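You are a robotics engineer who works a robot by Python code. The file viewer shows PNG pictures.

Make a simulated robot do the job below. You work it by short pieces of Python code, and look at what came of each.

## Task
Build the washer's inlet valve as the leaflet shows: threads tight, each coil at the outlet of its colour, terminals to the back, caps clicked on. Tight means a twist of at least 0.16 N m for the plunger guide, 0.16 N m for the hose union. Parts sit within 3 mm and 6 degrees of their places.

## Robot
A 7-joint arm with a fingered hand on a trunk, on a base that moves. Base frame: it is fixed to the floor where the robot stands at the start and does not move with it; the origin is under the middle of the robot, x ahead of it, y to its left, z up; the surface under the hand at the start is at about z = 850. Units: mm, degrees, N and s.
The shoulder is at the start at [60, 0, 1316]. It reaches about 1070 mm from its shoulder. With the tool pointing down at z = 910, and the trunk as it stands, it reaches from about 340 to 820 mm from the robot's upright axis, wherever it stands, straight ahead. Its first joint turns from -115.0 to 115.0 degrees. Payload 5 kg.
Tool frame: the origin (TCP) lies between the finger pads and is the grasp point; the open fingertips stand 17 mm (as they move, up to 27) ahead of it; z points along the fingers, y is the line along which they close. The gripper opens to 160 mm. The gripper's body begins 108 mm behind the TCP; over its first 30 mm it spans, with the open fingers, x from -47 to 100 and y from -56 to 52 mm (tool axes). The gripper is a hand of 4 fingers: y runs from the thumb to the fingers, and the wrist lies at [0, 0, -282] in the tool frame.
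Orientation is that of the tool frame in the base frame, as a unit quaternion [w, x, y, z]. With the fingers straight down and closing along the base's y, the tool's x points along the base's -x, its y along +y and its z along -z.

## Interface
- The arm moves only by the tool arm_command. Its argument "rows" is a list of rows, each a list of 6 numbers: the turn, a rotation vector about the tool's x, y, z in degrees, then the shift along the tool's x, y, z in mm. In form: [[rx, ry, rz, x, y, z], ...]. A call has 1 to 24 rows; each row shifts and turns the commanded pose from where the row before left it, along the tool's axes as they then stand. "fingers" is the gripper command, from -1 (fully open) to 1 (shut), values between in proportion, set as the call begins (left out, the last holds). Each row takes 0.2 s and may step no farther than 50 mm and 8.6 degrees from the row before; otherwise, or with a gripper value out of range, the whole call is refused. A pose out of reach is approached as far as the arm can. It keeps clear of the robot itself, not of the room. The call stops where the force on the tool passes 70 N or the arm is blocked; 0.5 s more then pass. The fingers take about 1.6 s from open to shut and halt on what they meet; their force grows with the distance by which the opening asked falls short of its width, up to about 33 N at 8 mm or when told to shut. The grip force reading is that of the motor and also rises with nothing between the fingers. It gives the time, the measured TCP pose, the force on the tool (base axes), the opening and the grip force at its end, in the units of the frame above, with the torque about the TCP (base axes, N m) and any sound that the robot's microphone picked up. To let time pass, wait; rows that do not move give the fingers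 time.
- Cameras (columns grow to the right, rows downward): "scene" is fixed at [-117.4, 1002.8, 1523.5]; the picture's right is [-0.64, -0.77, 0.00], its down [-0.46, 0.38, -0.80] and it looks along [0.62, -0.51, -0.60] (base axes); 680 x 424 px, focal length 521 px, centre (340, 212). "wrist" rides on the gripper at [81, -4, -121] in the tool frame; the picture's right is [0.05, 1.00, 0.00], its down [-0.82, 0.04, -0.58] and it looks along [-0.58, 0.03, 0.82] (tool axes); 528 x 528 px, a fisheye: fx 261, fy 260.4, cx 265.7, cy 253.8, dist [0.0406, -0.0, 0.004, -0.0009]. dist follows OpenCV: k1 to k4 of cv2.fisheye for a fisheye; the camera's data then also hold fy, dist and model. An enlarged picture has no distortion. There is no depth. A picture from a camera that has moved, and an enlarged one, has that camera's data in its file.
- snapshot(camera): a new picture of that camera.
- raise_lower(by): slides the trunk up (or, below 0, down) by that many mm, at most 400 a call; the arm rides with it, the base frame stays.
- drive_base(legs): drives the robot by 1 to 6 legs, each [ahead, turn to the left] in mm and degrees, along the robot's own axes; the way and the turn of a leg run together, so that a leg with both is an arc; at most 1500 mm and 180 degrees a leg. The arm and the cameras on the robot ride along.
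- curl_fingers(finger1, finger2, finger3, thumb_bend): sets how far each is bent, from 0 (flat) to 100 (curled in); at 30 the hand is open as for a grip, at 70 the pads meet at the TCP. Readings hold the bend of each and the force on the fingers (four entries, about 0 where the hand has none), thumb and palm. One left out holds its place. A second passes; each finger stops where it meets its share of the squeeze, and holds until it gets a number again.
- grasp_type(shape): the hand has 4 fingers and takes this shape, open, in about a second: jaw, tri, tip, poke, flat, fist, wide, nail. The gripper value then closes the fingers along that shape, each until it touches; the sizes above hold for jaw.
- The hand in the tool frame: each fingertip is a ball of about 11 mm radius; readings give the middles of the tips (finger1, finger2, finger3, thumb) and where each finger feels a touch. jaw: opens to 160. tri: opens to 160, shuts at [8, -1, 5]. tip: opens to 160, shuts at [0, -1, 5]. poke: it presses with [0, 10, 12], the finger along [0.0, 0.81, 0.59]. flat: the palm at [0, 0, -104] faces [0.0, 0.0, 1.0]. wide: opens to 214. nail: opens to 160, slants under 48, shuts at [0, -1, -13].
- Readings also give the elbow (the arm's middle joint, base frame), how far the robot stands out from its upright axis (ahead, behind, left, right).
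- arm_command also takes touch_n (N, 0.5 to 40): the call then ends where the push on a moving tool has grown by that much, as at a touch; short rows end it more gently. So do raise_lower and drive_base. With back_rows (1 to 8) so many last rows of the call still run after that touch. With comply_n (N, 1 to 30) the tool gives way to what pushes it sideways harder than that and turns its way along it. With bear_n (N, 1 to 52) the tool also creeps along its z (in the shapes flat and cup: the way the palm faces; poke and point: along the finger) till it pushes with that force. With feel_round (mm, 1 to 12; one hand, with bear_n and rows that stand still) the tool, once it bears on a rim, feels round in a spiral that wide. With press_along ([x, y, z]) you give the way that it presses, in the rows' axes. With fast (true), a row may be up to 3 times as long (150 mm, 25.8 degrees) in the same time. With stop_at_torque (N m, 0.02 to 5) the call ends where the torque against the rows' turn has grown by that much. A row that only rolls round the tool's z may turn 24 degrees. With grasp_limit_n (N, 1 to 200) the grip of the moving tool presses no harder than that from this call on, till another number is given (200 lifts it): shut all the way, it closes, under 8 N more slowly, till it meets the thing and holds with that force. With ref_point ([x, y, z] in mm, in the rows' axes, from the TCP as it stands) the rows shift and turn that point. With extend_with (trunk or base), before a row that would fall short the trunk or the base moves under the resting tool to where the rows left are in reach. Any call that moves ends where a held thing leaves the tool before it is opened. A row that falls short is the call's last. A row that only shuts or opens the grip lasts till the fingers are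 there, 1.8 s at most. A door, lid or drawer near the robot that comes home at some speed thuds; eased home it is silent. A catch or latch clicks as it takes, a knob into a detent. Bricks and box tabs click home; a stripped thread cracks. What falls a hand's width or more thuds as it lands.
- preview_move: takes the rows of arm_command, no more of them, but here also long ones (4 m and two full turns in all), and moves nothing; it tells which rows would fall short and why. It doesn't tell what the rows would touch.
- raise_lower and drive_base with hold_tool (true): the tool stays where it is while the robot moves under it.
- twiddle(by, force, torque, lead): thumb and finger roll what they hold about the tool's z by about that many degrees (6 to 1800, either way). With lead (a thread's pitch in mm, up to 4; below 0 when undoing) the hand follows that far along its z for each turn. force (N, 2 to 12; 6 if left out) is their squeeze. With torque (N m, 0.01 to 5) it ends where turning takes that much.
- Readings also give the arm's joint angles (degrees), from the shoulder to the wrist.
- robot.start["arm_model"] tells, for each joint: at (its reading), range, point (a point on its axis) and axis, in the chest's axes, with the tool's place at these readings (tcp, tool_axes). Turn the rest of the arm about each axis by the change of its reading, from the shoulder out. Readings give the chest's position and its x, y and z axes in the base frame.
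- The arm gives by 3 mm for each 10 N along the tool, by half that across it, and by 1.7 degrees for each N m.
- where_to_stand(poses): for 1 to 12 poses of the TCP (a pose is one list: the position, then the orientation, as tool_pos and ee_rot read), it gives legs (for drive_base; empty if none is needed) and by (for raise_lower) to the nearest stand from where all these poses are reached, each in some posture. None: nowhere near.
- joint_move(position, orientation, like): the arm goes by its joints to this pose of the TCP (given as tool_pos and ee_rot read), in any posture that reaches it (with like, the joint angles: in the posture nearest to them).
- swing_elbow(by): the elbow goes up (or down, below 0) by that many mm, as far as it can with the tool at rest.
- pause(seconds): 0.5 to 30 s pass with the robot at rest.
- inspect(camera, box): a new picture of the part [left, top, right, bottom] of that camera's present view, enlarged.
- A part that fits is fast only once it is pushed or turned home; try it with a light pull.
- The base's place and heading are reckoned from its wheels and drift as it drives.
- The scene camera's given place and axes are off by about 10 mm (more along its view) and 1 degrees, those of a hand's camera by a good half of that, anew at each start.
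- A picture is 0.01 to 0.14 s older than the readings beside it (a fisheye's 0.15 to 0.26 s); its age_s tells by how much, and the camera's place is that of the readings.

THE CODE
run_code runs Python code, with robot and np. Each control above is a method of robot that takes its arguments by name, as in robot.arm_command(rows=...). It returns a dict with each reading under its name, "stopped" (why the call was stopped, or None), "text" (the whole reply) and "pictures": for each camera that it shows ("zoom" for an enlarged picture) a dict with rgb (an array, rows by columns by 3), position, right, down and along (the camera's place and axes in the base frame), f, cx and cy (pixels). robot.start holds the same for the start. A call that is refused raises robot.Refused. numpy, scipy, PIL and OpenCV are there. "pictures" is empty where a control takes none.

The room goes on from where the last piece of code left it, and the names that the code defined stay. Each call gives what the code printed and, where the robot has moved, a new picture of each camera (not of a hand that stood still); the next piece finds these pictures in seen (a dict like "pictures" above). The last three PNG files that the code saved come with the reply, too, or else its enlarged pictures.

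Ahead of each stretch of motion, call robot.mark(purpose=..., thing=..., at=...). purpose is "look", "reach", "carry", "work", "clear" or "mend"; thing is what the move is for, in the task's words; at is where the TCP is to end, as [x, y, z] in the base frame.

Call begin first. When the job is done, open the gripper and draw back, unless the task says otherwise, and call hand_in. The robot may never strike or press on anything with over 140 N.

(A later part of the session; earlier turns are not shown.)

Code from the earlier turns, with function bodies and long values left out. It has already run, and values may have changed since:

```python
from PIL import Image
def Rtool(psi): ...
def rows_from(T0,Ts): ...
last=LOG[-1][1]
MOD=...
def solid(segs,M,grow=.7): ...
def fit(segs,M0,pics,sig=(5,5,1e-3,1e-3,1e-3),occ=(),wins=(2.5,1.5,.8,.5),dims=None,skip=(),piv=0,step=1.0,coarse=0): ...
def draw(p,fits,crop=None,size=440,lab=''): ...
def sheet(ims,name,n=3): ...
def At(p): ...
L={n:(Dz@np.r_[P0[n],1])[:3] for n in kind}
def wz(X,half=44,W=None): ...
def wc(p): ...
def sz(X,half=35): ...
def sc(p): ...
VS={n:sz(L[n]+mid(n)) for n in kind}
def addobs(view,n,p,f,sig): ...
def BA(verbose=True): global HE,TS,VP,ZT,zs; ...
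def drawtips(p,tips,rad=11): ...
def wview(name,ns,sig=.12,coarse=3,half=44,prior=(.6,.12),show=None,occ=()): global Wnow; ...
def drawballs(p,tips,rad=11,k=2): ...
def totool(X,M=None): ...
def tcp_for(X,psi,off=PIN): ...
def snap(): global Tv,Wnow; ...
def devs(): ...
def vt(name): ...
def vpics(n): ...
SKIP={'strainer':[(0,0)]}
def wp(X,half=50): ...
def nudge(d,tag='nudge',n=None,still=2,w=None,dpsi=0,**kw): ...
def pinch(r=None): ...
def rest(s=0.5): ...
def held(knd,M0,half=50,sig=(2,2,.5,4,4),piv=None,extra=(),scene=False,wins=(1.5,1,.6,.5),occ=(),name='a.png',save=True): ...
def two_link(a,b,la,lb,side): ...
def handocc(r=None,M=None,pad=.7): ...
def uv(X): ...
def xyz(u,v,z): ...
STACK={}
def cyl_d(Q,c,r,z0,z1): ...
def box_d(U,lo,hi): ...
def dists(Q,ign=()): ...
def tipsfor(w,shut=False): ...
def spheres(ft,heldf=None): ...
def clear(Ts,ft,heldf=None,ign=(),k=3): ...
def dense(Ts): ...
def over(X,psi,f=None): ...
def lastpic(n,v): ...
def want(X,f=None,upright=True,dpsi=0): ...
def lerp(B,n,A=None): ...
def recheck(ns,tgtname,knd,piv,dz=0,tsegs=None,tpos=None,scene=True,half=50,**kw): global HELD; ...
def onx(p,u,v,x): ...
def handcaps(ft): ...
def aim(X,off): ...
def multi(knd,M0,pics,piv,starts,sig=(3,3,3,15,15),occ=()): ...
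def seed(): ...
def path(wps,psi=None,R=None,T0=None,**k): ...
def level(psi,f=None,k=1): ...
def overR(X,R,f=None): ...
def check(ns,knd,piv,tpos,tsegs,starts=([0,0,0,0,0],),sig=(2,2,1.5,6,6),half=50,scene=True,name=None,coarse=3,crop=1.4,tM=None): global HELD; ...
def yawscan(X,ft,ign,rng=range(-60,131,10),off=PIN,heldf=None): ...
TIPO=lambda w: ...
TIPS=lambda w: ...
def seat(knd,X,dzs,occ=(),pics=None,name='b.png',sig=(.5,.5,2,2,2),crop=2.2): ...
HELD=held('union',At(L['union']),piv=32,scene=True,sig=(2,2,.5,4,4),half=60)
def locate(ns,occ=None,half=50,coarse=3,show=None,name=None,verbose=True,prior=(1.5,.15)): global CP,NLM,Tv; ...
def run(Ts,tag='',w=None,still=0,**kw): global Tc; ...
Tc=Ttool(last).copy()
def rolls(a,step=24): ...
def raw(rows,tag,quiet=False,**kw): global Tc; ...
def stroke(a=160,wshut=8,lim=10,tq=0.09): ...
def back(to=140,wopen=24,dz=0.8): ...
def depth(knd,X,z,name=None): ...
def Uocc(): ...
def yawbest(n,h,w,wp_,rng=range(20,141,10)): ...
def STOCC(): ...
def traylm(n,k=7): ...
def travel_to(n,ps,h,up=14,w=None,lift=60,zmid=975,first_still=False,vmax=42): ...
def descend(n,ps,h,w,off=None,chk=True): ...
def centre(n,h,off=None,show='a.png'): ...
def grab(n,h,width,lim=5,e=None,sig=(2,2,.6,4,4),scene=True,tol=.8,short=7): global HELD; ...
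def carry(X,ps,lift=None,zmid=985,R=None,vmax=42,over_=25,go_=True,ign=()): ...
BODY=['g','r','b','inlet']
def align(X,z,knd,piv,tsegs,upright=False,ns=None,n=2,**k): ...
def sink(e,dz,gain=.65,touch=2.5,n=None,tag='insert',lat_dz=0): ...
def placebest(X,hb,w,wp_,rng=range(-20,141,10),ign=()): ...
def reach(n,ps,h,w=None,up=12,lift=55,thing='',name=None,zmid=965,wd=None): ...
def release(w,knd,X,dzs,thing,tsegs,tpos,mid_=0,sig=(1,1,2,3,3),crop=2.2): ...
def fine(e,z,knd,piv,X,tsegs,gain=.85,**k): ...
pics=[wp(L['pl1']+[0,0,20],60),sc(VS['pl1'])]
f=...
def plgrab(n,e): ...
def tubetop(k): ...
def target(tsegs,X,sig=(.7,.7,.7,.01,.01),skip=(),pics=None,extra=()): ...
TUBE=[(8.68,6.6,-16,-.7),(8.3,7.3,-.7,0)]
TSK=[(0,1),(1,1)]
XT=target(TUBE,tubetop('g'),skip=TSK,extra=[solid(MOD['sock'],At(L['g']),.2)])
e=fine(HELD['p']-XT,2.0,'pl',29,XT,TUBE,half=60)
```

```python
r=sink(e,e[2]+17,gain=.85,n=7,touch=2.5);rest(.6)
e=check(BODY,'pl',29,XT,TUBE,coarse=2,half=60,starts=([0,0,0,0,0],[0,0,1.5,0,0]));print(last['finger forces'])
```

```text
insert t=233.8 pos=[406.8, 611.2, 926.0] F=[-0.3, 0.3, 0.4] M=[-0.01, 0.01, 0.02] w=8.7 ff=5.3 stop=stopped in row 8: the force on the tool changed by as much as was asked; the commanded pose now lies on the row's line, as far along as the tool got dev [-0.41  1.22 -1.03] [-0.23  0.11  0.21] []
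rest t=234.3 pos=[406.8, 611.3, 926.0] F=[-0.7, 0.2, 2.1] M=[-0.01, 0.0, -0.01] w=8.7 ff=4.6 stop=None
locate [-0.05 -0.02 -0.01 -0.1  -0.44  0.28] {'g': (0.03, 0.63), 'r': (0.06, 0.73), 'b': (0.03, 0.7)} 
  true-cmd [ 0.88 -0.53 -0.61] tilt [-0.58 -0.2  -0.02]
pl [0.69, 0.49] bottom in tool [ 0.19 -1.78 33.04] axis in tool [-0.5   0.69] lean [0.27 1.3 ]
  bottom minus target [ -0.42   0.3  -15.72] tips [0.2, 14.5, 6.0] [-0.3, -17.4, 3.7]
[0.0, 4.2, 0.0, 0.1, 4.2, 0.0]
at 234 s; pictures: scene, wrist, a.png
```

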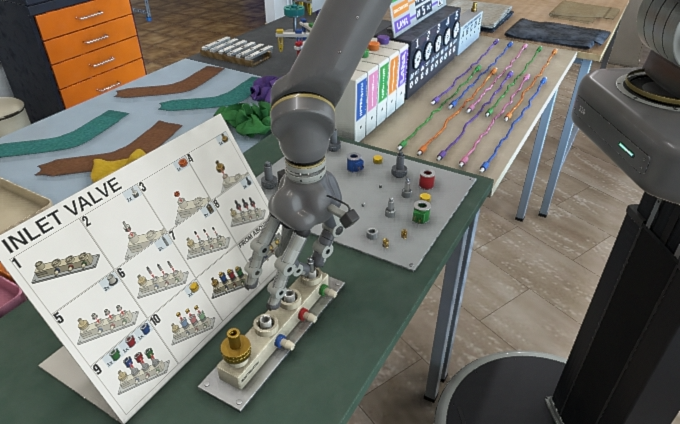

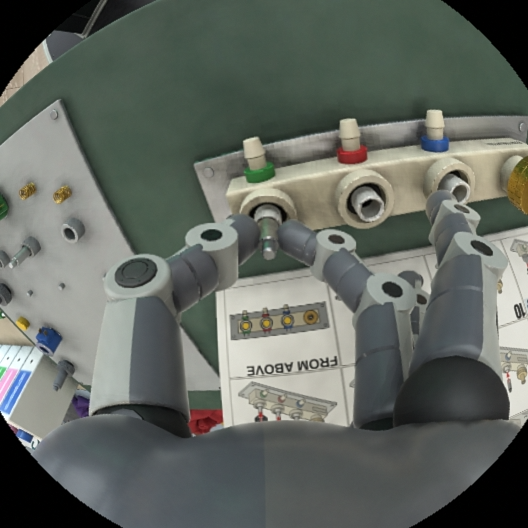

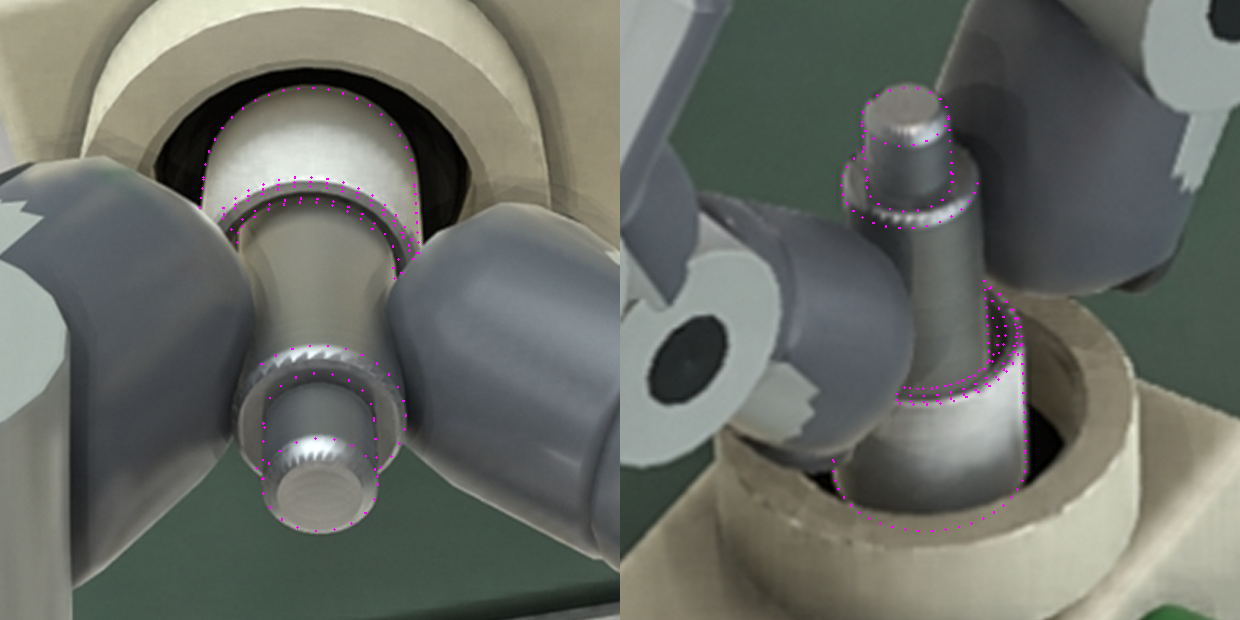

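```python
f=release(26,'pl',XT,[-17,-16,-14.5],'plunger',[TUBE],[XT],mid_=8,crop=1.8)
STACK['pl_g']=(MOD['pl'],f['p'].copy())
# terminal blocks, roughly, for the clearance check
CH={'blue':174,'green':112,'red':-50}
_d=dists
def dists(Q,ign=()):
    out=_d(Q,ign)
    for n in CH:
        if n in out:
            a=np.radians(CH[n]);e1=np.array([np.cos(a),np.sin(a),0]);e2=np.array([-e1[1],e1[0],0]);q=Q-L[n];U=np.c_[q@e1,q@e2,q[:,2]]
            out[n]=np.min([cyl_d(Q,L[n],18,0,36),box_d(U,[0,-14,3],[25,14,29]),box_d(U,[0,-9,9],[34,9,21])],0)
    return out
for n in['pl2','pl3']: yawbest(n,29,26,12,range(-20,141,10))
```

```text
open t=236.2 pos=[407.6, 610.5, 924.7] F=[-0.3, 0.3, 0.7] M=[0.0, -0.01, 0.02] w=25.4 ff=0.1 stop=None dev [ 0.39  0.52 -2.33] [-0.23  0.11  0.21] ['mean force: [0.03, -0.08, 0.87]']
pl seat [ -0.28   0.42 -15.87] [0.54, 0.75] lean [0.32 0.05]
pl2 -20:8(green) -10:12(hpl1) 0:7(hpl1) 10:8(hpl1) 20:3(sp1) 30:4(sp1) 40:7(hpl1) 50:5(sp1) 60:2(sp1) 70:10(sp1) 80:9(green) 90:5(green) 100:2(green) 110:-2(green) 120:-3(green) 130:-2(green) 140:-2(green)
pl3 -20:3(red) -10:2(red) 0:-3(pl2) 10:-0(pl2) 20:4(red) 30:-8(green) 40:-14(green) 50:-17(green) 60:-5(green) 70:-10(green) 80:-18(green) 90:-12(green) 100:2(green) 110:7(cap2) 120:7(cap2) 130:8(cap2) 140:7(red)
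at 236 s; pictures: scene, wrist, a.png
```

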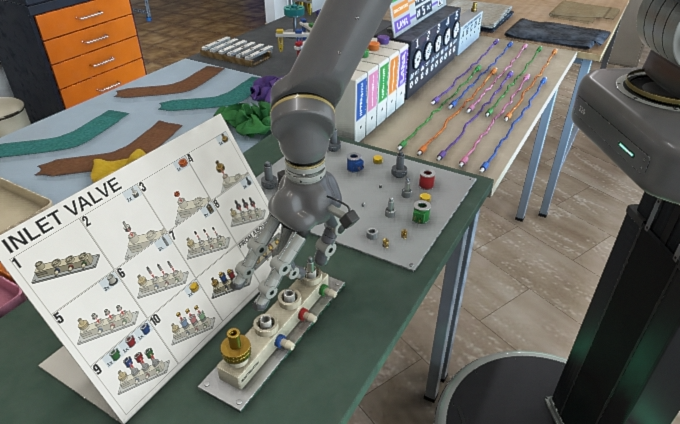

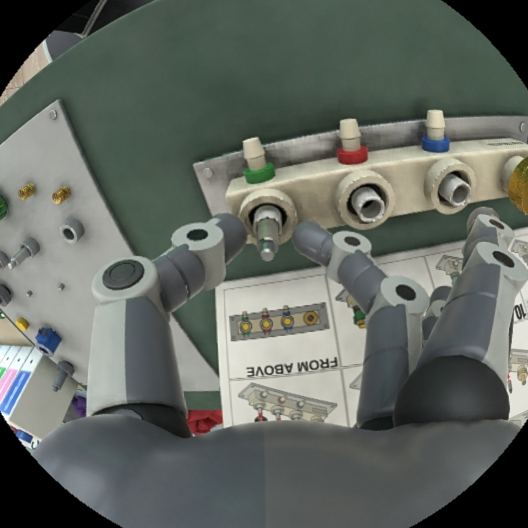

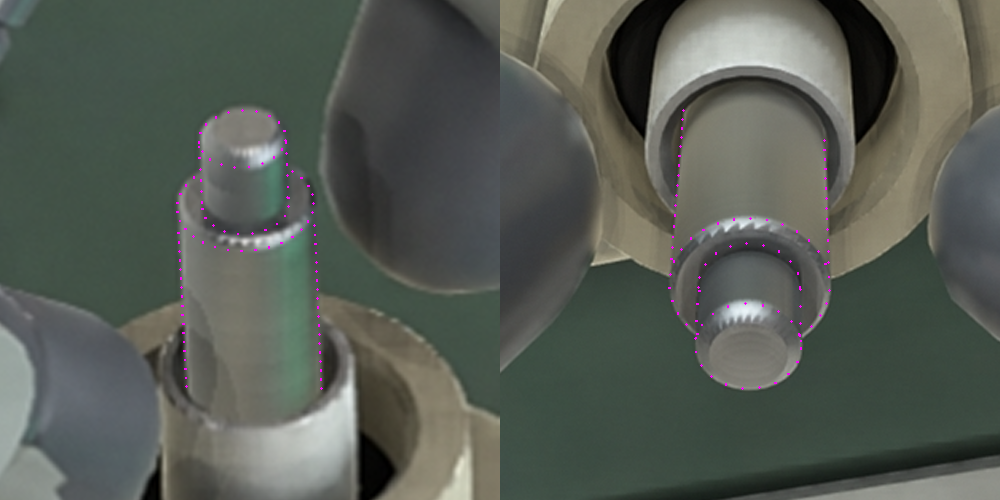

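```python
yawbest('pl2',29.5,25,12,range(64,90,4))
e=reach('pl2',74,29.5,up=20,thing='plunger',name='w19',zmid=985,lift=60)
```

```text
pl2 64:4(sp1) 68:8(sp1) 72:14(sp1) 76:12(green) 80:10(green) 84:8(green) 88:7(green)
14 rows, clear [(9.1, 'pl2'), (9.3, 'pl_g'), (25.9, 'green')]
travel t=239.9 pos=[485.3, 340.2, 909.4] F=[-0.4, 0.3, -0.4] M=[-0.01, 0.0, -0.02] w=25.5 ff=0.0 stop=None dev [ 1.66  2.45 -0.76] [-0.3   0.21 -0.1 ] ['mean force: [0.01, 0.11, -0.09]']
locate [-0.04  0.07  0.01 -0.7   0.77  0.45] {'pl2': (0.08, 0.65), 'pl3': (0.07, 0.7), 'green': (0.08, 0.81), 'cap2': (0.02, 0.74), 'g3': (0.1, 0.47), 'blue': (0.07, 0.45)} 
  true-cmd [0.65 1.92 0.03] tilt [-0.24 -0.03 -0.21]
  hover error [ 2.13 -0.07 19.94]
down t=241.6 pos=[483.0, 336.9, 891.7] F=[0.9, -0.7, -0.3] M=[0.01, 0.0, -0.01] w=25.5 ff=0.0 stop=None dev [-0.2   0.98  1.48] [-0.3   0.21 -0.1 ] ['mean force: [-0.04, 0.26, -0.04]']
  landmarks 4 map error [0.01 0.04] [0.6] grasp point minus pinch [-1.55 -1.94  0.75] pinch [ 0.4 -1.2  4.6]
at 242 s; pictures: scene, wrist, a.png
```

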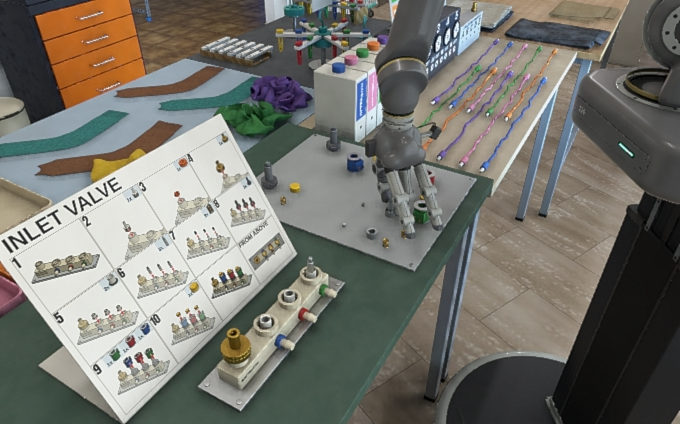

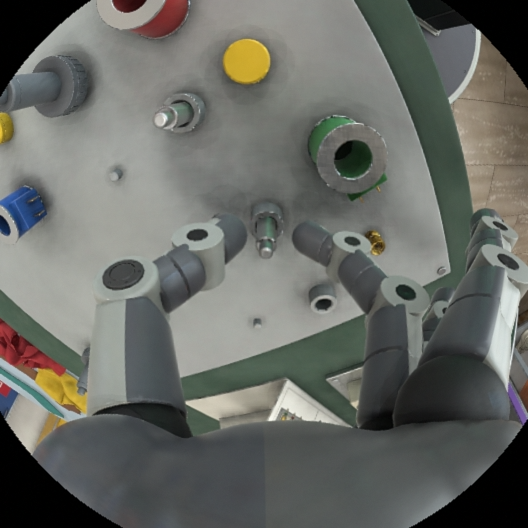

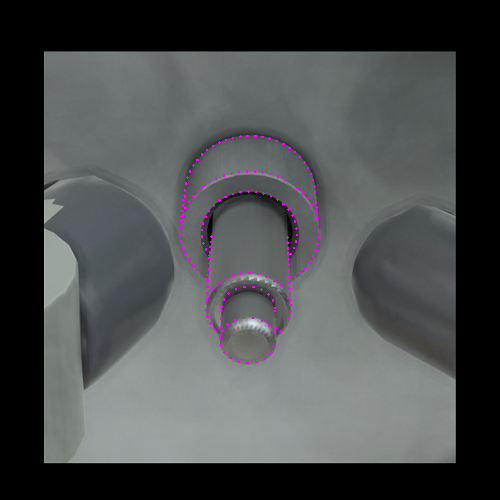

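```python
def settle_on(n,h,e,tol=.9,tries=2):
    for k in range(tries):
        if np.hypot(e[0],e[1])<=tol and abs(e[2])<1.6: break
        raw([[0,0,0,*(e*[.75,.75,.6])]]+[[0]*6]*4,'centre');e=centre(n,h)
    return e
e=settle_on('pl2',29.5,e)
def plgrab(n):
    grab(n,29.5,12,lim=5,short=6,scene=False);STACK['h'+n]=(MOD['holder'],L[n].copy())
plgrab('pl2')
robot.mark(purpose='carry',thing='plunger',at=overR(tubetop('r')+[0,0,-16],Rtool(125)).tolist())
carry(tubetop('r')+[0,0,6],125,over_=42,ign=('hpl2',))
e=check(BODY,'pl',29,tubetop('r'),TUBE,coarse=4,name='w20',half=60)
XT=target(TUBE,tubetop('r'),skip=TSK,extra=[solid(MOD['sock'],At(L['r']),.2)])
```

```text
centre t=242.7 pos=[483.9, 337.9, 891.0] F=[-0.5, 0.5, -0.4] M=[0.04, -0.03, -0.06] w=25.5 ff=0.0 stop=None psi 73.9 j7 -106.8 [0.1, 0.1, 0.0] ['mean force: [-0.41, -0.12, -0.08]']
  landmarks 4 map error [0.01 0.11] [0.6] grasp point minus pinch [-0.34 -0.57  0.76] pinch [ 0.4 -1.2  4.6]
close t=244.5 pos=[483.9, 337.9, 890.9] F=[-0.2, -0.4, -0.2] M=[0.03, 0.02, 0.0] w=11.3 ff=5.3 stop=None dev [-1.02  1.26  1.13] [-0.3   0.21 -0.1 ] ['mean force: [0.13, -0.05, 0.01]']
   [[29.9, 103.9, 0.1], [-0.2, 14.1, 5.4], [-30.0, 103.1, 0.2], [-0.2, -17.0, 4.2]] [0.1, 3.2, 0.0, 0.0, 3.2, 0.0] [None, [-0.6, 6.6, 4.5], None, [-0.4, -5.8, 3.8]]
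pl [0.75] bottom in tool [-0.48 -1.72 34.82] axis in tool [-0.66  1.66] lean [-1.42  1.38]
15 rows, clear [(6.3, 'dia_r'), (14.0, 'r'), (15.5, 'pl_g'), (26.0, 'body')]
carry t=248.4 pos=[385.0, 666.8, 949.2] F=[-0.4, 0.2, -0.5] M=[0.0, -0.01, -0.03] w=11.3 ff=5.0 stop=None dev [ 0.59 -0.93 -0.55] [ 0.2  -0.11 -0.18] ['mean force: [0.06, 0.19, -0.69]']
locate [-0.02 -0.01 -0.01 -0.81  0.2  -0.91] {'g': (0.01, 0.77), 'r': (0.05, 0.63), 'b': (0.1, 0.68), 'inlet': (0.06, 0.57)} 
  true-cmd [ 0.11 -2.47 -1.29] tilt [ 0.46 -0.23 -0.27]
pl [0.59, 0.48] bottom in tool [-0.21 -2.03 34.13] axis in tool [-0.8   1.96] lean [-2.3  -0.93]
  bottom minus target [ 0.66 -2.24  5.42] tips [-0.2, 14.1, 5.4] [-0.2, -17.0, 4.2]
  target [ 0.67 -0.3   0.44] [0.5, 0.51] held minus target [-0.01 -1.95  4.98]
at 248 s; pictures: scene, wrist, b.png, a.png
```

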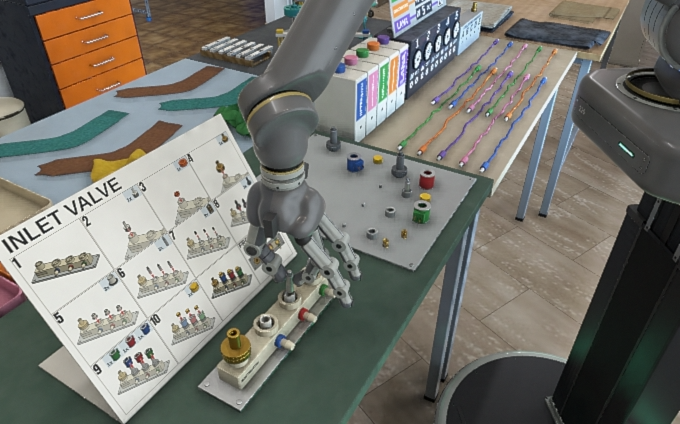

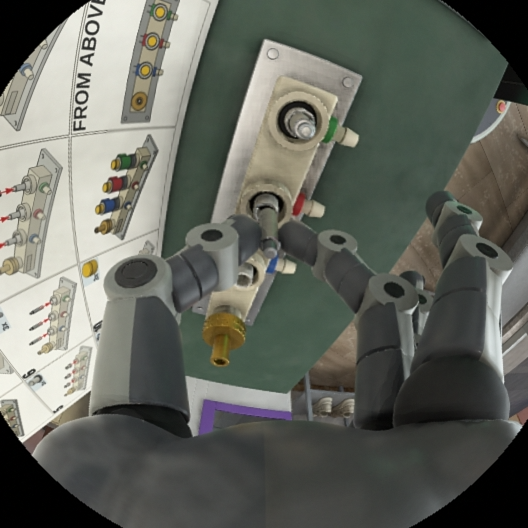

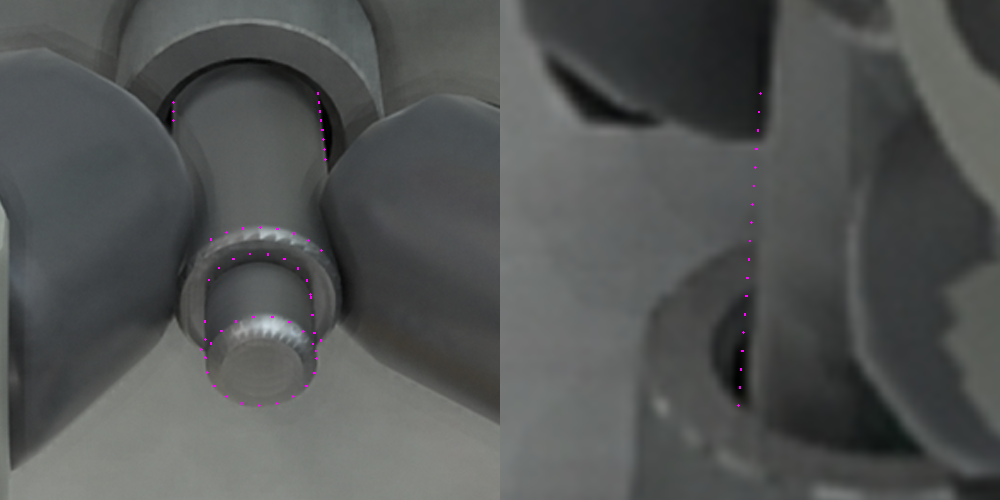

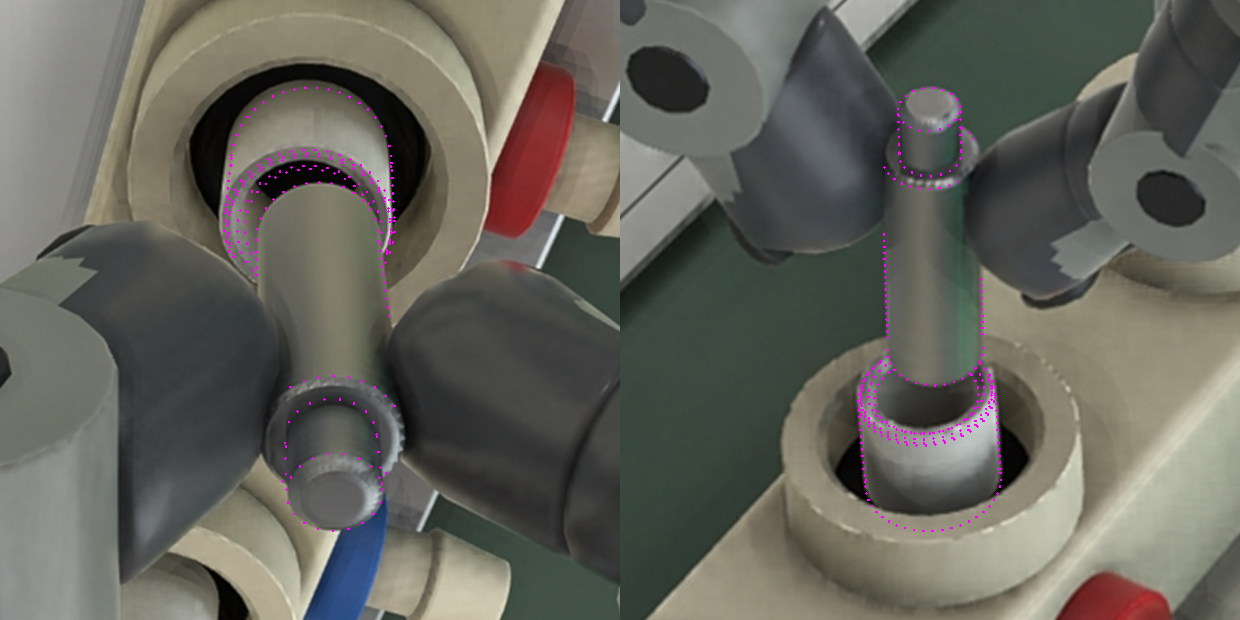

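```python
def put(e,X,knd,piv,tsegs,deep,z=2.0,tol=1.0,n=7,half=60,touch=2.5,bias=(0,0),starts=([0,0,0,0,0],[0,0,1.5,0,0]),retarget=None):
    for k in range(3):
        if k and np.hypot(*(e[:2]-bias))<tol: break
        e=fine(e-[*bias,0],z,knd,piv,X,tsegs,gain=.85 if k==0 else .7,half=half)
    if np.hypot(*(e[:2]-bias))>=tol*1.2: print('not centred');return e
    r=sink(e-[*bias,0],e[2]+deep,gain=.7,n=n,touch=touch);rest(.6)
    e=check(BODY,knd,piv,X,tsegs,coarse=2,half=half,starts=starts);print(last['finger forces']);return e
e=put(HELD['p']-XT,XT,'pl',29,TUBE,17)
```

```text
align t=249.5 pos=[385.2, 669.5, 946.0] F=[-0.3, 0.3, -0.3] M=[0.01, 0.0, 0.01] w=11.3 ff=5.1 stop=None dev [ 0.78  0.12 -0.77] [ 0.2  -0.11 -0.18] ['mean force: [-0.01, -0.53, -0.06]']
locate [-0.04 -0.01 -0.04 -0.71  0.65  0.38] {'g': (0.02, 0.77), 'r': (0.06, 0.61), 'b': (0.03, 0.72), 'inlet': (0.01, 0.61)} 
  true-cmd [ 0.31 -0.87 -1.02] tilt [ 0.47 -0.24 -0.27]
pl [0.66, 0.52] bottom in tool [-0.11 -1.96 33.99] axis in tool [-0.68  1.9 ] lean [-2.19 -1.  ]
  bottom minus target [0.21 1.19 2.4 ] tips [-0.2, 14.1, 5.4] [-0.2, -17.0, 4.2]
align t=250.6 pos=[384.7, 668.7, 944.8] F=[0.1, -0.3, -0.4] M=[0.04, -0.01, -0.01] w=11.3 ff=4.7 stop=None dev [ 0.42  0.15 -1.56] [-0.25  0.26 -0.18] ['mean force: [0.13, 0.06, -0.19]']
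locate [-0.02 -0.01  0.04 -0.37 -0.02 -0.24] {'g': (0.02, 0.8), 'r': (0.06, 0.6), 'b': (0.07, 0.67), 'inlet': (0.04, 0.54)} 
  true-cmd [-0.19 -0.78 -1.68] tilt [ 0.1   0.18 -0.26]
pl [0.65, 0.55] bottom in tool [-0.17 -2.   34.13] axis in tool [-0.7   1.96] lean [-1.84 -0.64]
  bottom minus target [-0.68  0.29  1.19] tips [-0.2, 14.1, 5.4] [-0.2, -17.0, 4.2]
insert t=252.5 pos=[385.1, 668.4, 928.3] F=[0.6, -1.2, 1.2] M=[0.02, 0.0, -0.02] w=11.4 ff=4.8 stop=None dev [0.34 0.05 0.13] [-0.2   0.36 -0.13] []
rest t=253.1 pos=[385.0, 668.4, 928.2] F=[-0.1, -0.2, 0.8] M=[0.0, -0.01, -0.01] w=11.4 ff=5.5 stop=None
locate [ 0.04 -0.01 -0.   -0.55  0.59 -0.49] {'g': (0.02, 0.81), 'r': (0.03, 0.71), 'b': (0.13, 0.73), 'inlet': (0.12, 0.59)} 
  true-cmd [ 0.58 -0.85 -0.48] tilt [ 0.11  0.12 -0.26]
pl [0.58, 0.47] bottom in tool [ 0.34 -2.05 33.74] axis in tool [-1.23  1.97] lean [-2.21 -0.22]
  bottom minus target [  0.94  -0.36 -15.42] tips [-0.2, 14.1, 5.4] [-0.2, -17.0, 4.2]
[0.0, 3.3, 0.0, 0.0, 3.6, 0.0]
at 253 s; pictures: scene, wrist, a.png
```

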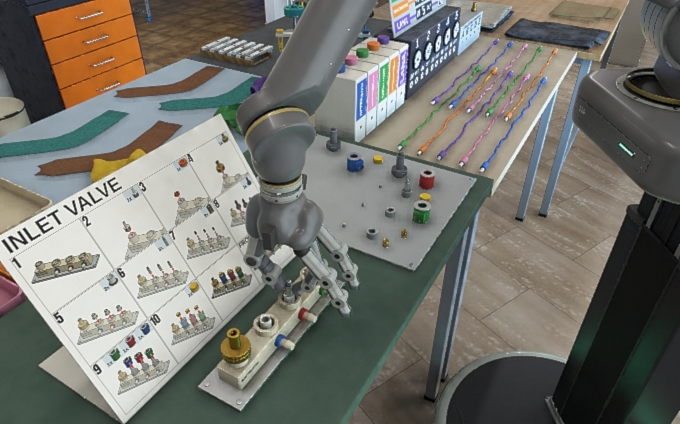

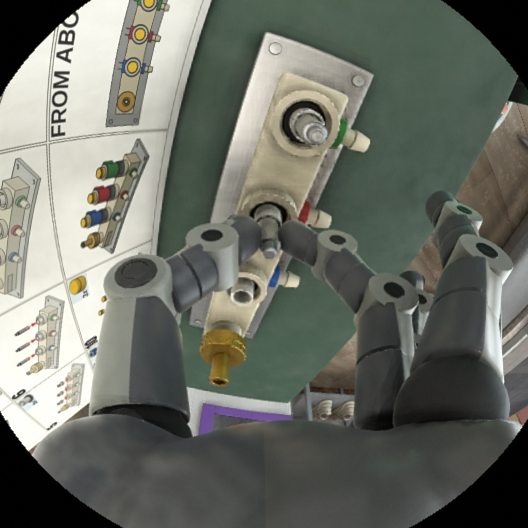

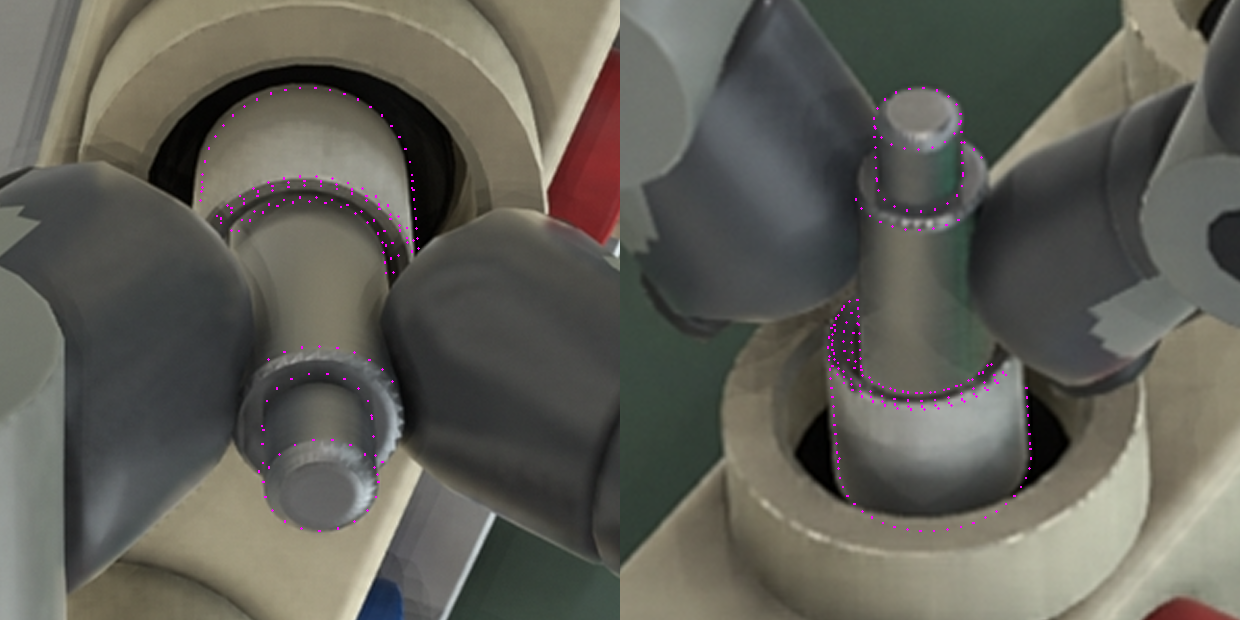

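```python
f=release(24,'pl',XT,[-17,-16,-14.5],'plunger',[TUBE],[XT],mid_=8,crop=1.8)
STACK['pl_r']=(MOD['pl'],f['p'].copy())
yawbest('pl3',30,23,12,range(-70,141,5))
print(last['joint angles'])
for ps in (110,120):
    print(robot.preview_move(rows=rows_from(Tc,path([Tc[:3,3]+[0,0,60],L['pl3']+[0,0,100],L['pl3']+[0,0,35]],ps)))['text'])
```

```text
open t=254.6 pos=[384.9, 668.4, 927.9] F=[-0.8, 0.7, 0.2] M=[0.02, 0.02, -0.01] w=23.9 ff=0.1 stop=None dev [ 0.14  0.05 -0.27] [-0.25  0.26 -0.03] ['mean force: [0.03, -0.02, 0.43]']
pl seat [  0.43  -0.1  -15.78] [0.48, 0.65] lean [-0.12  0.29]
pl3 -70:9(cap2) -65:9(cap2) -60:9(cap2) -55:9(cap2) -50:10(cap2) -45:10(cap2) -40:10(red) -35:8(red) -30:6(red) -25:5(red) -20:4(red) -15:4(red) -10:4(red) -5:4(red) 0:4(red) 5:4(red) 10:4(red) 15:4(red) 20:5(red) 25:1(green) 30:-7(green) 35:-10(green) 40:-14(green) 45:-16(green) 50:-16(green) 55:-12(green) 60:-5(green) 65:-8(green) 70:-10(green) 75:-15(green) 80:-16(green) 85:-16(green) 90:-11(green) 95:-5(green) 100:3(green) 105:9(cap2) 110:8(cap2) 115:8(cap2) 120:9(cap2) 125:9(cap2) 130:10(cap2) 135:10(cap2) 140:8(red)
[16.7, 57.9, 30.2, 94.0, -53.3, 46.6, -136.7]
every row is in reach
fingertips at the last pose, as now bent (base frame): [[410.0, 188.0, 905.0], [493.0, 251.0, 886.0], [387.0, 244.0, 906.0], [536.0, 266.0, 887.0]]
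every row is in reach
fingertips at the last pose, as now bent (base frame): [[423.0, 172.0, 905.0], [495.0, 247.0, 886.0], [392.0, 223.0, 906.0], [535.0, 270.0, 887.0]]
at 255 s; pictures: scene, wrist, a.png
```

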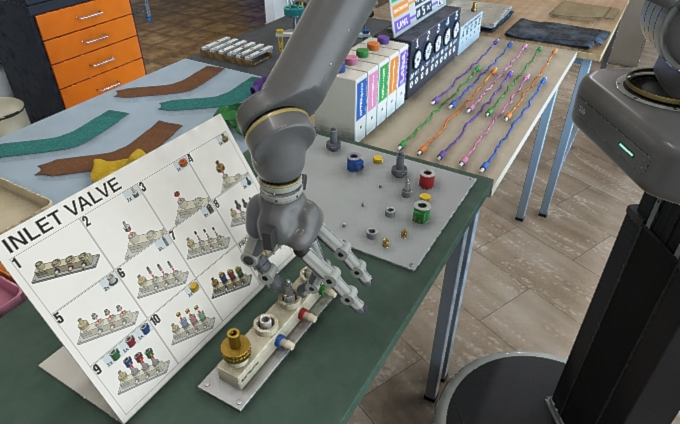

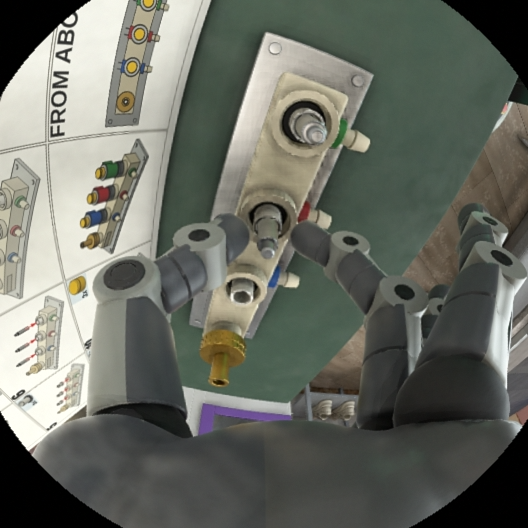

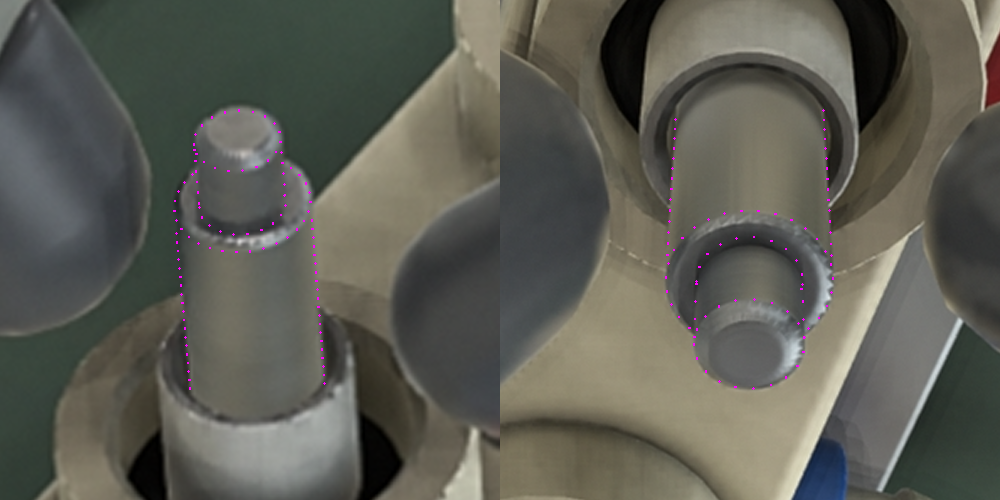

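```python
e=reach('pl3',112,30,up=20,thing='plunger',name='w21',zmid=985,lift=62)
print(last['joint angles'])
e=settle_on('pl3',30,e)
```

```text
17 rows, clear [(8.6, 'pl3'), (10.9, 'pl_r'), (27.1, 'cap2')]
travel t=258.9 pos=[514.6, 259.4, 911.8] F=[-0.6, -0.1, -0.1] M=[-0.02, 0.0, -0.02] w=23.9 ff=0.1 stop=None dev [2.   2.58 1.14] [-0.35  0.1   0.17] ['mean force: [-0.12, 0.08, -0.3]']
locate [-0.12 -0.1  -0.15 -2.27  1.34 -0.85] {'pl3': (0.3, 0.67), 'cap2': (0.02, 0.79), 'red': (0.19, 0.74), 'g3': (0.15, 0.7), 'green': (0.18, 0.74), 'cap3': (0.08, 0.71), 'blue': (0.16, 0.39), 'cap1': (0.09, 0.55)} 
  true-cmd [0.34 0.18 0.98] tilt [-0.06 -0.15  0.06]
  hover error [ 0.19  0.24 20.88]
down t=260.6 pos=[511.4, 256.8, 889.5] F=[0.1, 0.4, 0.2] M=[-0.01, 0.02, -0.02] w=23.9 ff=0.1 stop=None dev [-1.12  0.22 -0.27] [-0.35  0.1   0.17] ['mean force: [0.0, 0.16, -0.11]']
  landmarks 7 map error [-0.12  0.34] [0.65] grasp point minus pinch [-0.22 -2.93 -0.1 ] pinch [ 0.2  -0.9   5.45]
[57.2, 48.1, 15.8, 123.5, -56.1, 17.7, -146.6]
centre t=261.7 pos=[514.4, 258.1, 890.3] F=[-0.2, -0.8, -0.7] M=[0.02, 0.03, -0.01] w=23.9 ff=0.0 stop=None psi 112.2 j7 -147.0 [0.0, 0.0, 0.0] ['mean force: [0.22, 0.07, 0.16]']
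  landmarks 7 map error [-0.16  0.34] [0.65] grasp point minus pinch [-0.27  0.19 -0.22] pinch [ 0.2  -0.9   5.45]
at 262 s; pictures: scene, wrist, a.png
```

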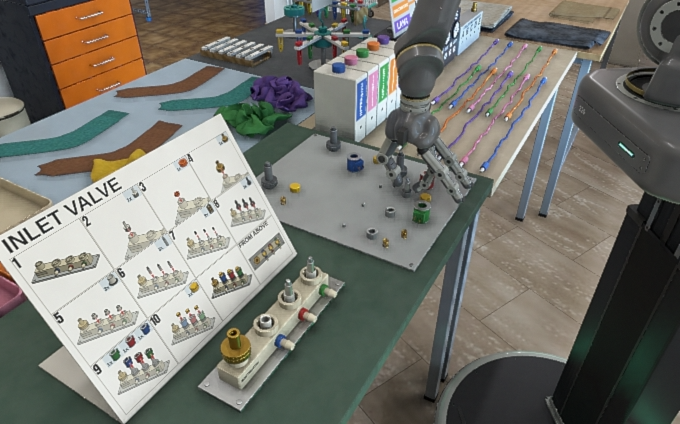

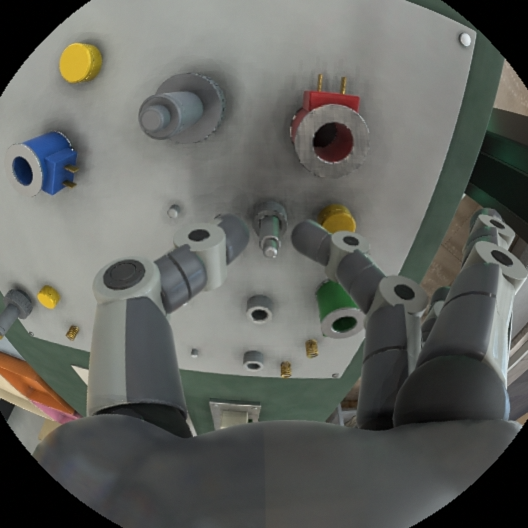

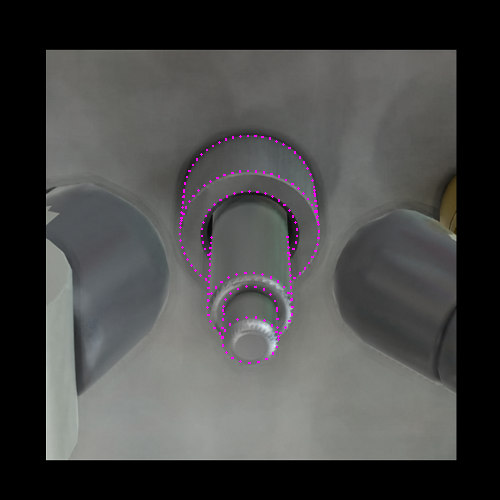

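```python
CPIC={'red':[wp(L['red']+[0,0,20],65)],'blue':[wp(L['blue']+[0,0,20],55)]}
Image.fromarray(np.hstack([CPIC['red'][0]['rgb'],CPIC['blue'][0]['rgb']])).save('c.png')
grab('pl3',30,12,lim=5,short=6,scene=False);STACK['hpl3']=(MOD['holder'],L['pl3'].copy())
robot.mark(purpose='carry',thing='plunger',at=overR(tubetop('b')+[0,0,-16],Rtool(125)).tolist())
carry(tubetop('b')+[0,0,6],125,over_=50,ign=('hpl3',))
e=check(BODY,'pl',29,tubetop('b'),TUBE,coarse=4,name='w22',half=60)
XT=target(TUBE,tubetop('b'),skip=TSK,extra=[solid(MOD['sock'],At(L['b']),.2)])
```

```text
close t=263.6 pos=[514.4, 258.1, 890.2] F=[0.1, 0.3, 0.7] M=[0.02, 0.01, 0.02] w=8.1 ff=5.1 stop=None dev [-0.09  0.55  0.37] [-0.35  0.1   0.17] ['mean force: [0.06, -0.06, -0.19]']
   [[30.2, 105.4, -1.0], [-0.1, 13.1, 6.3], [-30.1, 106.7, -0.5], [0.9, -18.3, 4.0]] [0.0, 4.2, 0.0, 0.1, 4.2, 0.0] [None, [-1.1, 5.4, 6.4], None, [-1.6, -6.9, 4.4]]
pl [0.64] bottom in tool [-0.59 -1.63 34.56] axis in tool [-0.35  0.19] lean [-0.42  0.36]
18 rows, clear [(6.5, 'dia_b'), (14.1, 'b'), (19.3, 'pl_g'), (23.6, 'pl_r')]
carry t=268.2 pos=[364.1, 730.6, 949.3] F=[0.5, -0.2, 0.2] M=[0.0, 0.02, 0.0] w=8.0 ff=4.9 stop=None dev [ 1.16  1.99 -0.13] [-0.25  0.26 -0.18] ['mean force: [-0.14, -0.13, -0.37]']
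locate [ 0.04  0.02 -0.02  0.    1.48  0.81] {'g': (0.01, 0.67), 'r': (0.02, 0.8), 'b': (0.03, 0.61), 'inlet': (0.18, 1.0)} 
  true-cmd [ 2.08  2.24 -0.86] tilt [ 0.07  0.13 -0.31]
pl [0.19, 0.48] bottom in tool [ 0.15 -2.02 33.54] axis in tool [-0.23  1.54] lean [-1.27 -0.76]
  bottom minus target [2.76 1.89 6.16] tips [-0.1, 13.1, 6.3] [0.9, -18.3, 4.0]
  target [ 0.18 -0.26  0.37] [0.51, 0.47] held minus target [2.58 2.14 5.79]
at 268 s; pictures: scene, wrist, c.png, b.png, a.png
```

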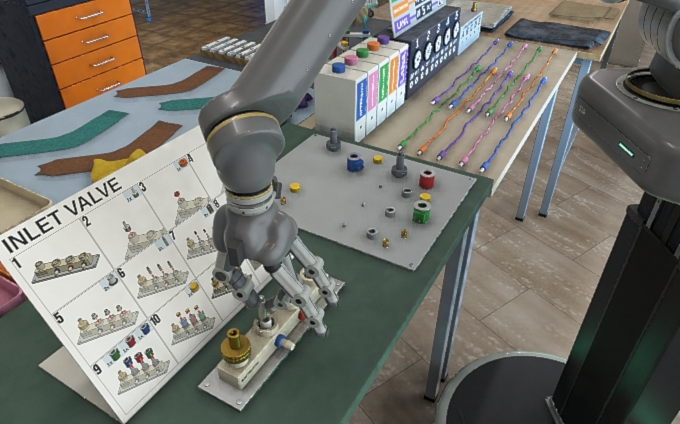

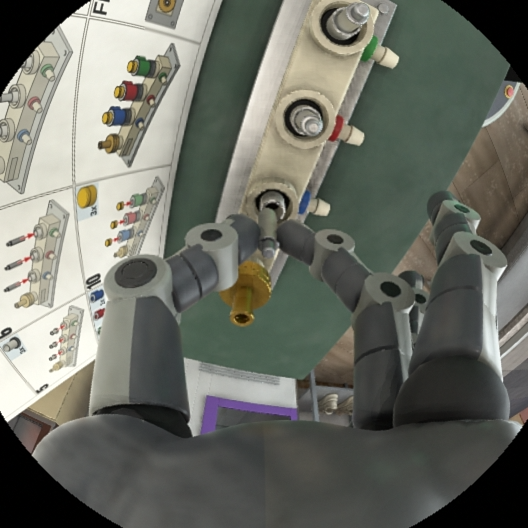

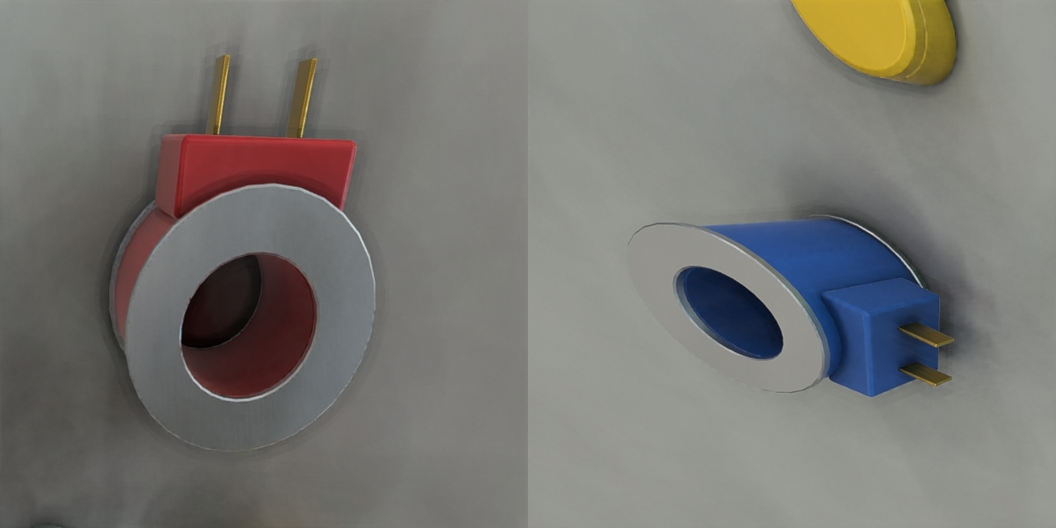

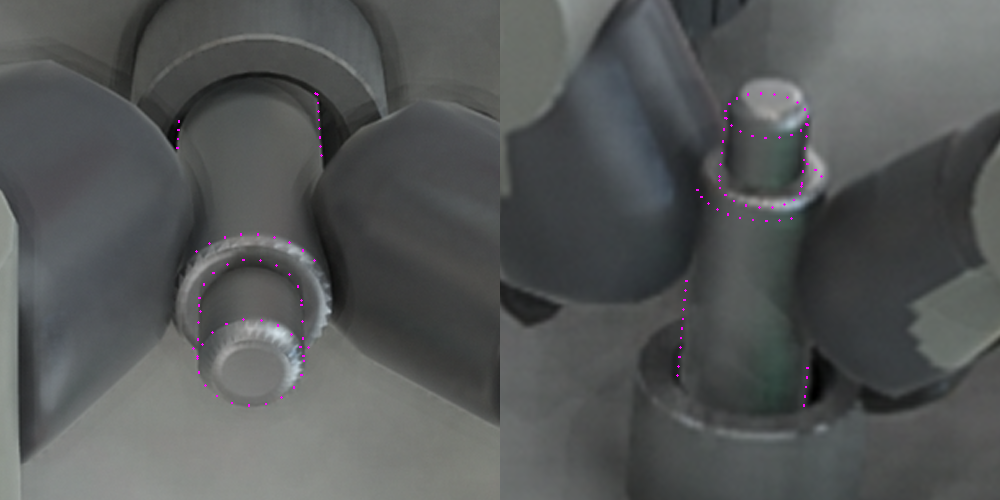

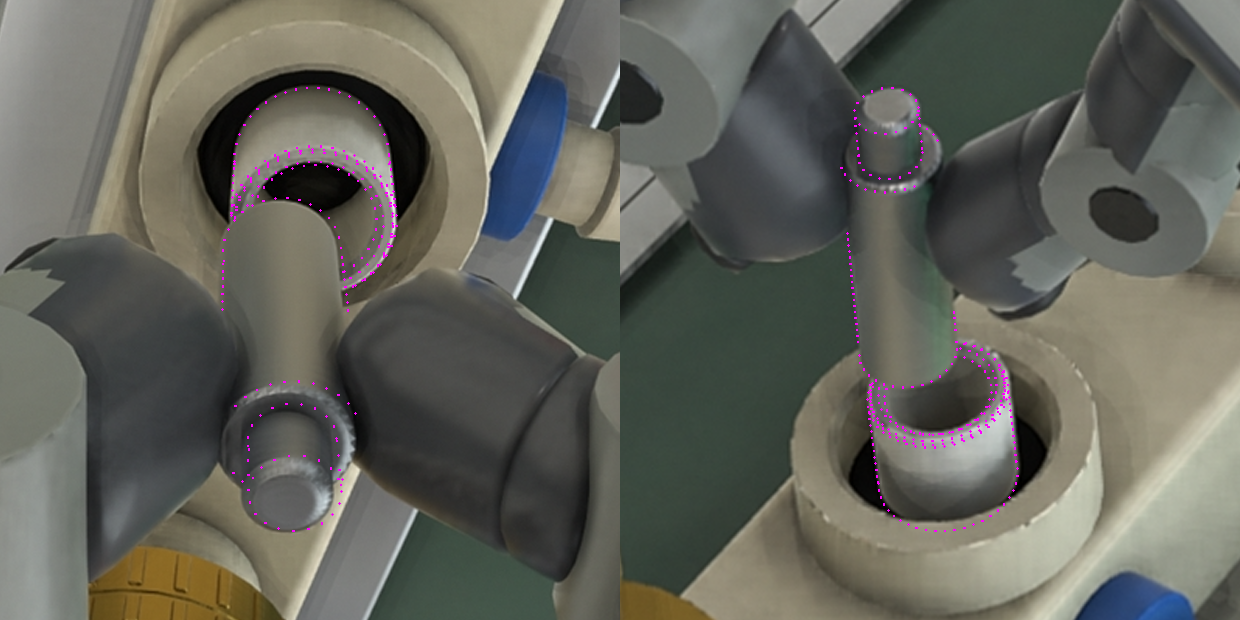

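```python
e=put(HELD['p']-XT,XT,'pl',29,TUBE,17)
```

```text
align t=269.3 pos=[363.1, 729.8, 943.6] F=[0.1, 0.5, 0.1] M=[-0.03, -0.02, -0.05] w=8.0 ff=4.3 stop=None dev [ 2.35  3.01 -2.04] [-0.25  0.26 -0.18] ['mean force: [-0.26, 0.11, -0.17]']
locate [-0.06 -0.02  0.03 -0.28  0.74  0.17] {'g': (0.03, 0.77), 'r': (0.06, 0.81), 'b': (0.03, 0.61), 'inlet': (0.1, 1.0)} 
  true-cmd [ 2.16  1.78 -1.2 ] tilt [ 0.09  0.02 -0.35]
pl [0.71, 0.55] bottom in tool [-0.12 -2.46 33.77] axis in tool [-0.26  1.36] lean [-1.24 -0.65]
  bottom minus target [0.75 0.35 1.43] tips [-0.1, 13.1, 6.3] [0.9, -18.3, 4.0]
insert t=271.8 pos=[363.1, 728.3, 927.3] F=[0.0, -1.0, 0.4] M=[0.03, 0.02, -0.02] w=8.1 ff=5.2 stop=stopped in row 8: the force on the tool changed by as much as was asked; the commanded pose now lies on the row's line, as far along as the tool got dev [ 2.88  1.75 -2.04] [-0.25  0.26 -0.18] []
rest t=272.4 pos=[363.1, 728.4, 927.2] F=[-0.8, -0.2, 1.1] M=[0.03, -0.02, 0.03] w=8.1 ff=4.7 stop=None
locate [-0.07 -0.03  0.05 -0.41  0.91 -1.05] {'g': (0.05, 0.73), 'r': (0.11, 0.82), 'b': (0.07, 0.67), 'inlet': (0.02, 0.8)} 
  true-cmd [ 1.91  0.52 -2.03] tilt [ 0.1  -0.01 -0.35]
pl [0.66, 0.47] bottom in tool [-0.19 -2.27 33.47] axis in tool [-0.1   0.67] lean [-0.62 -0.39]
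  bottom minus target [ -0.21  -1.19 -15.39] tips [-0.1, 13.1, 6.3] [0.9, -18.3, 4.0]
[0.0, 4.7, 0.0, 0.1, 4.9, 0.0]
at 272 s; pictures: scene, wrist, a.png
```

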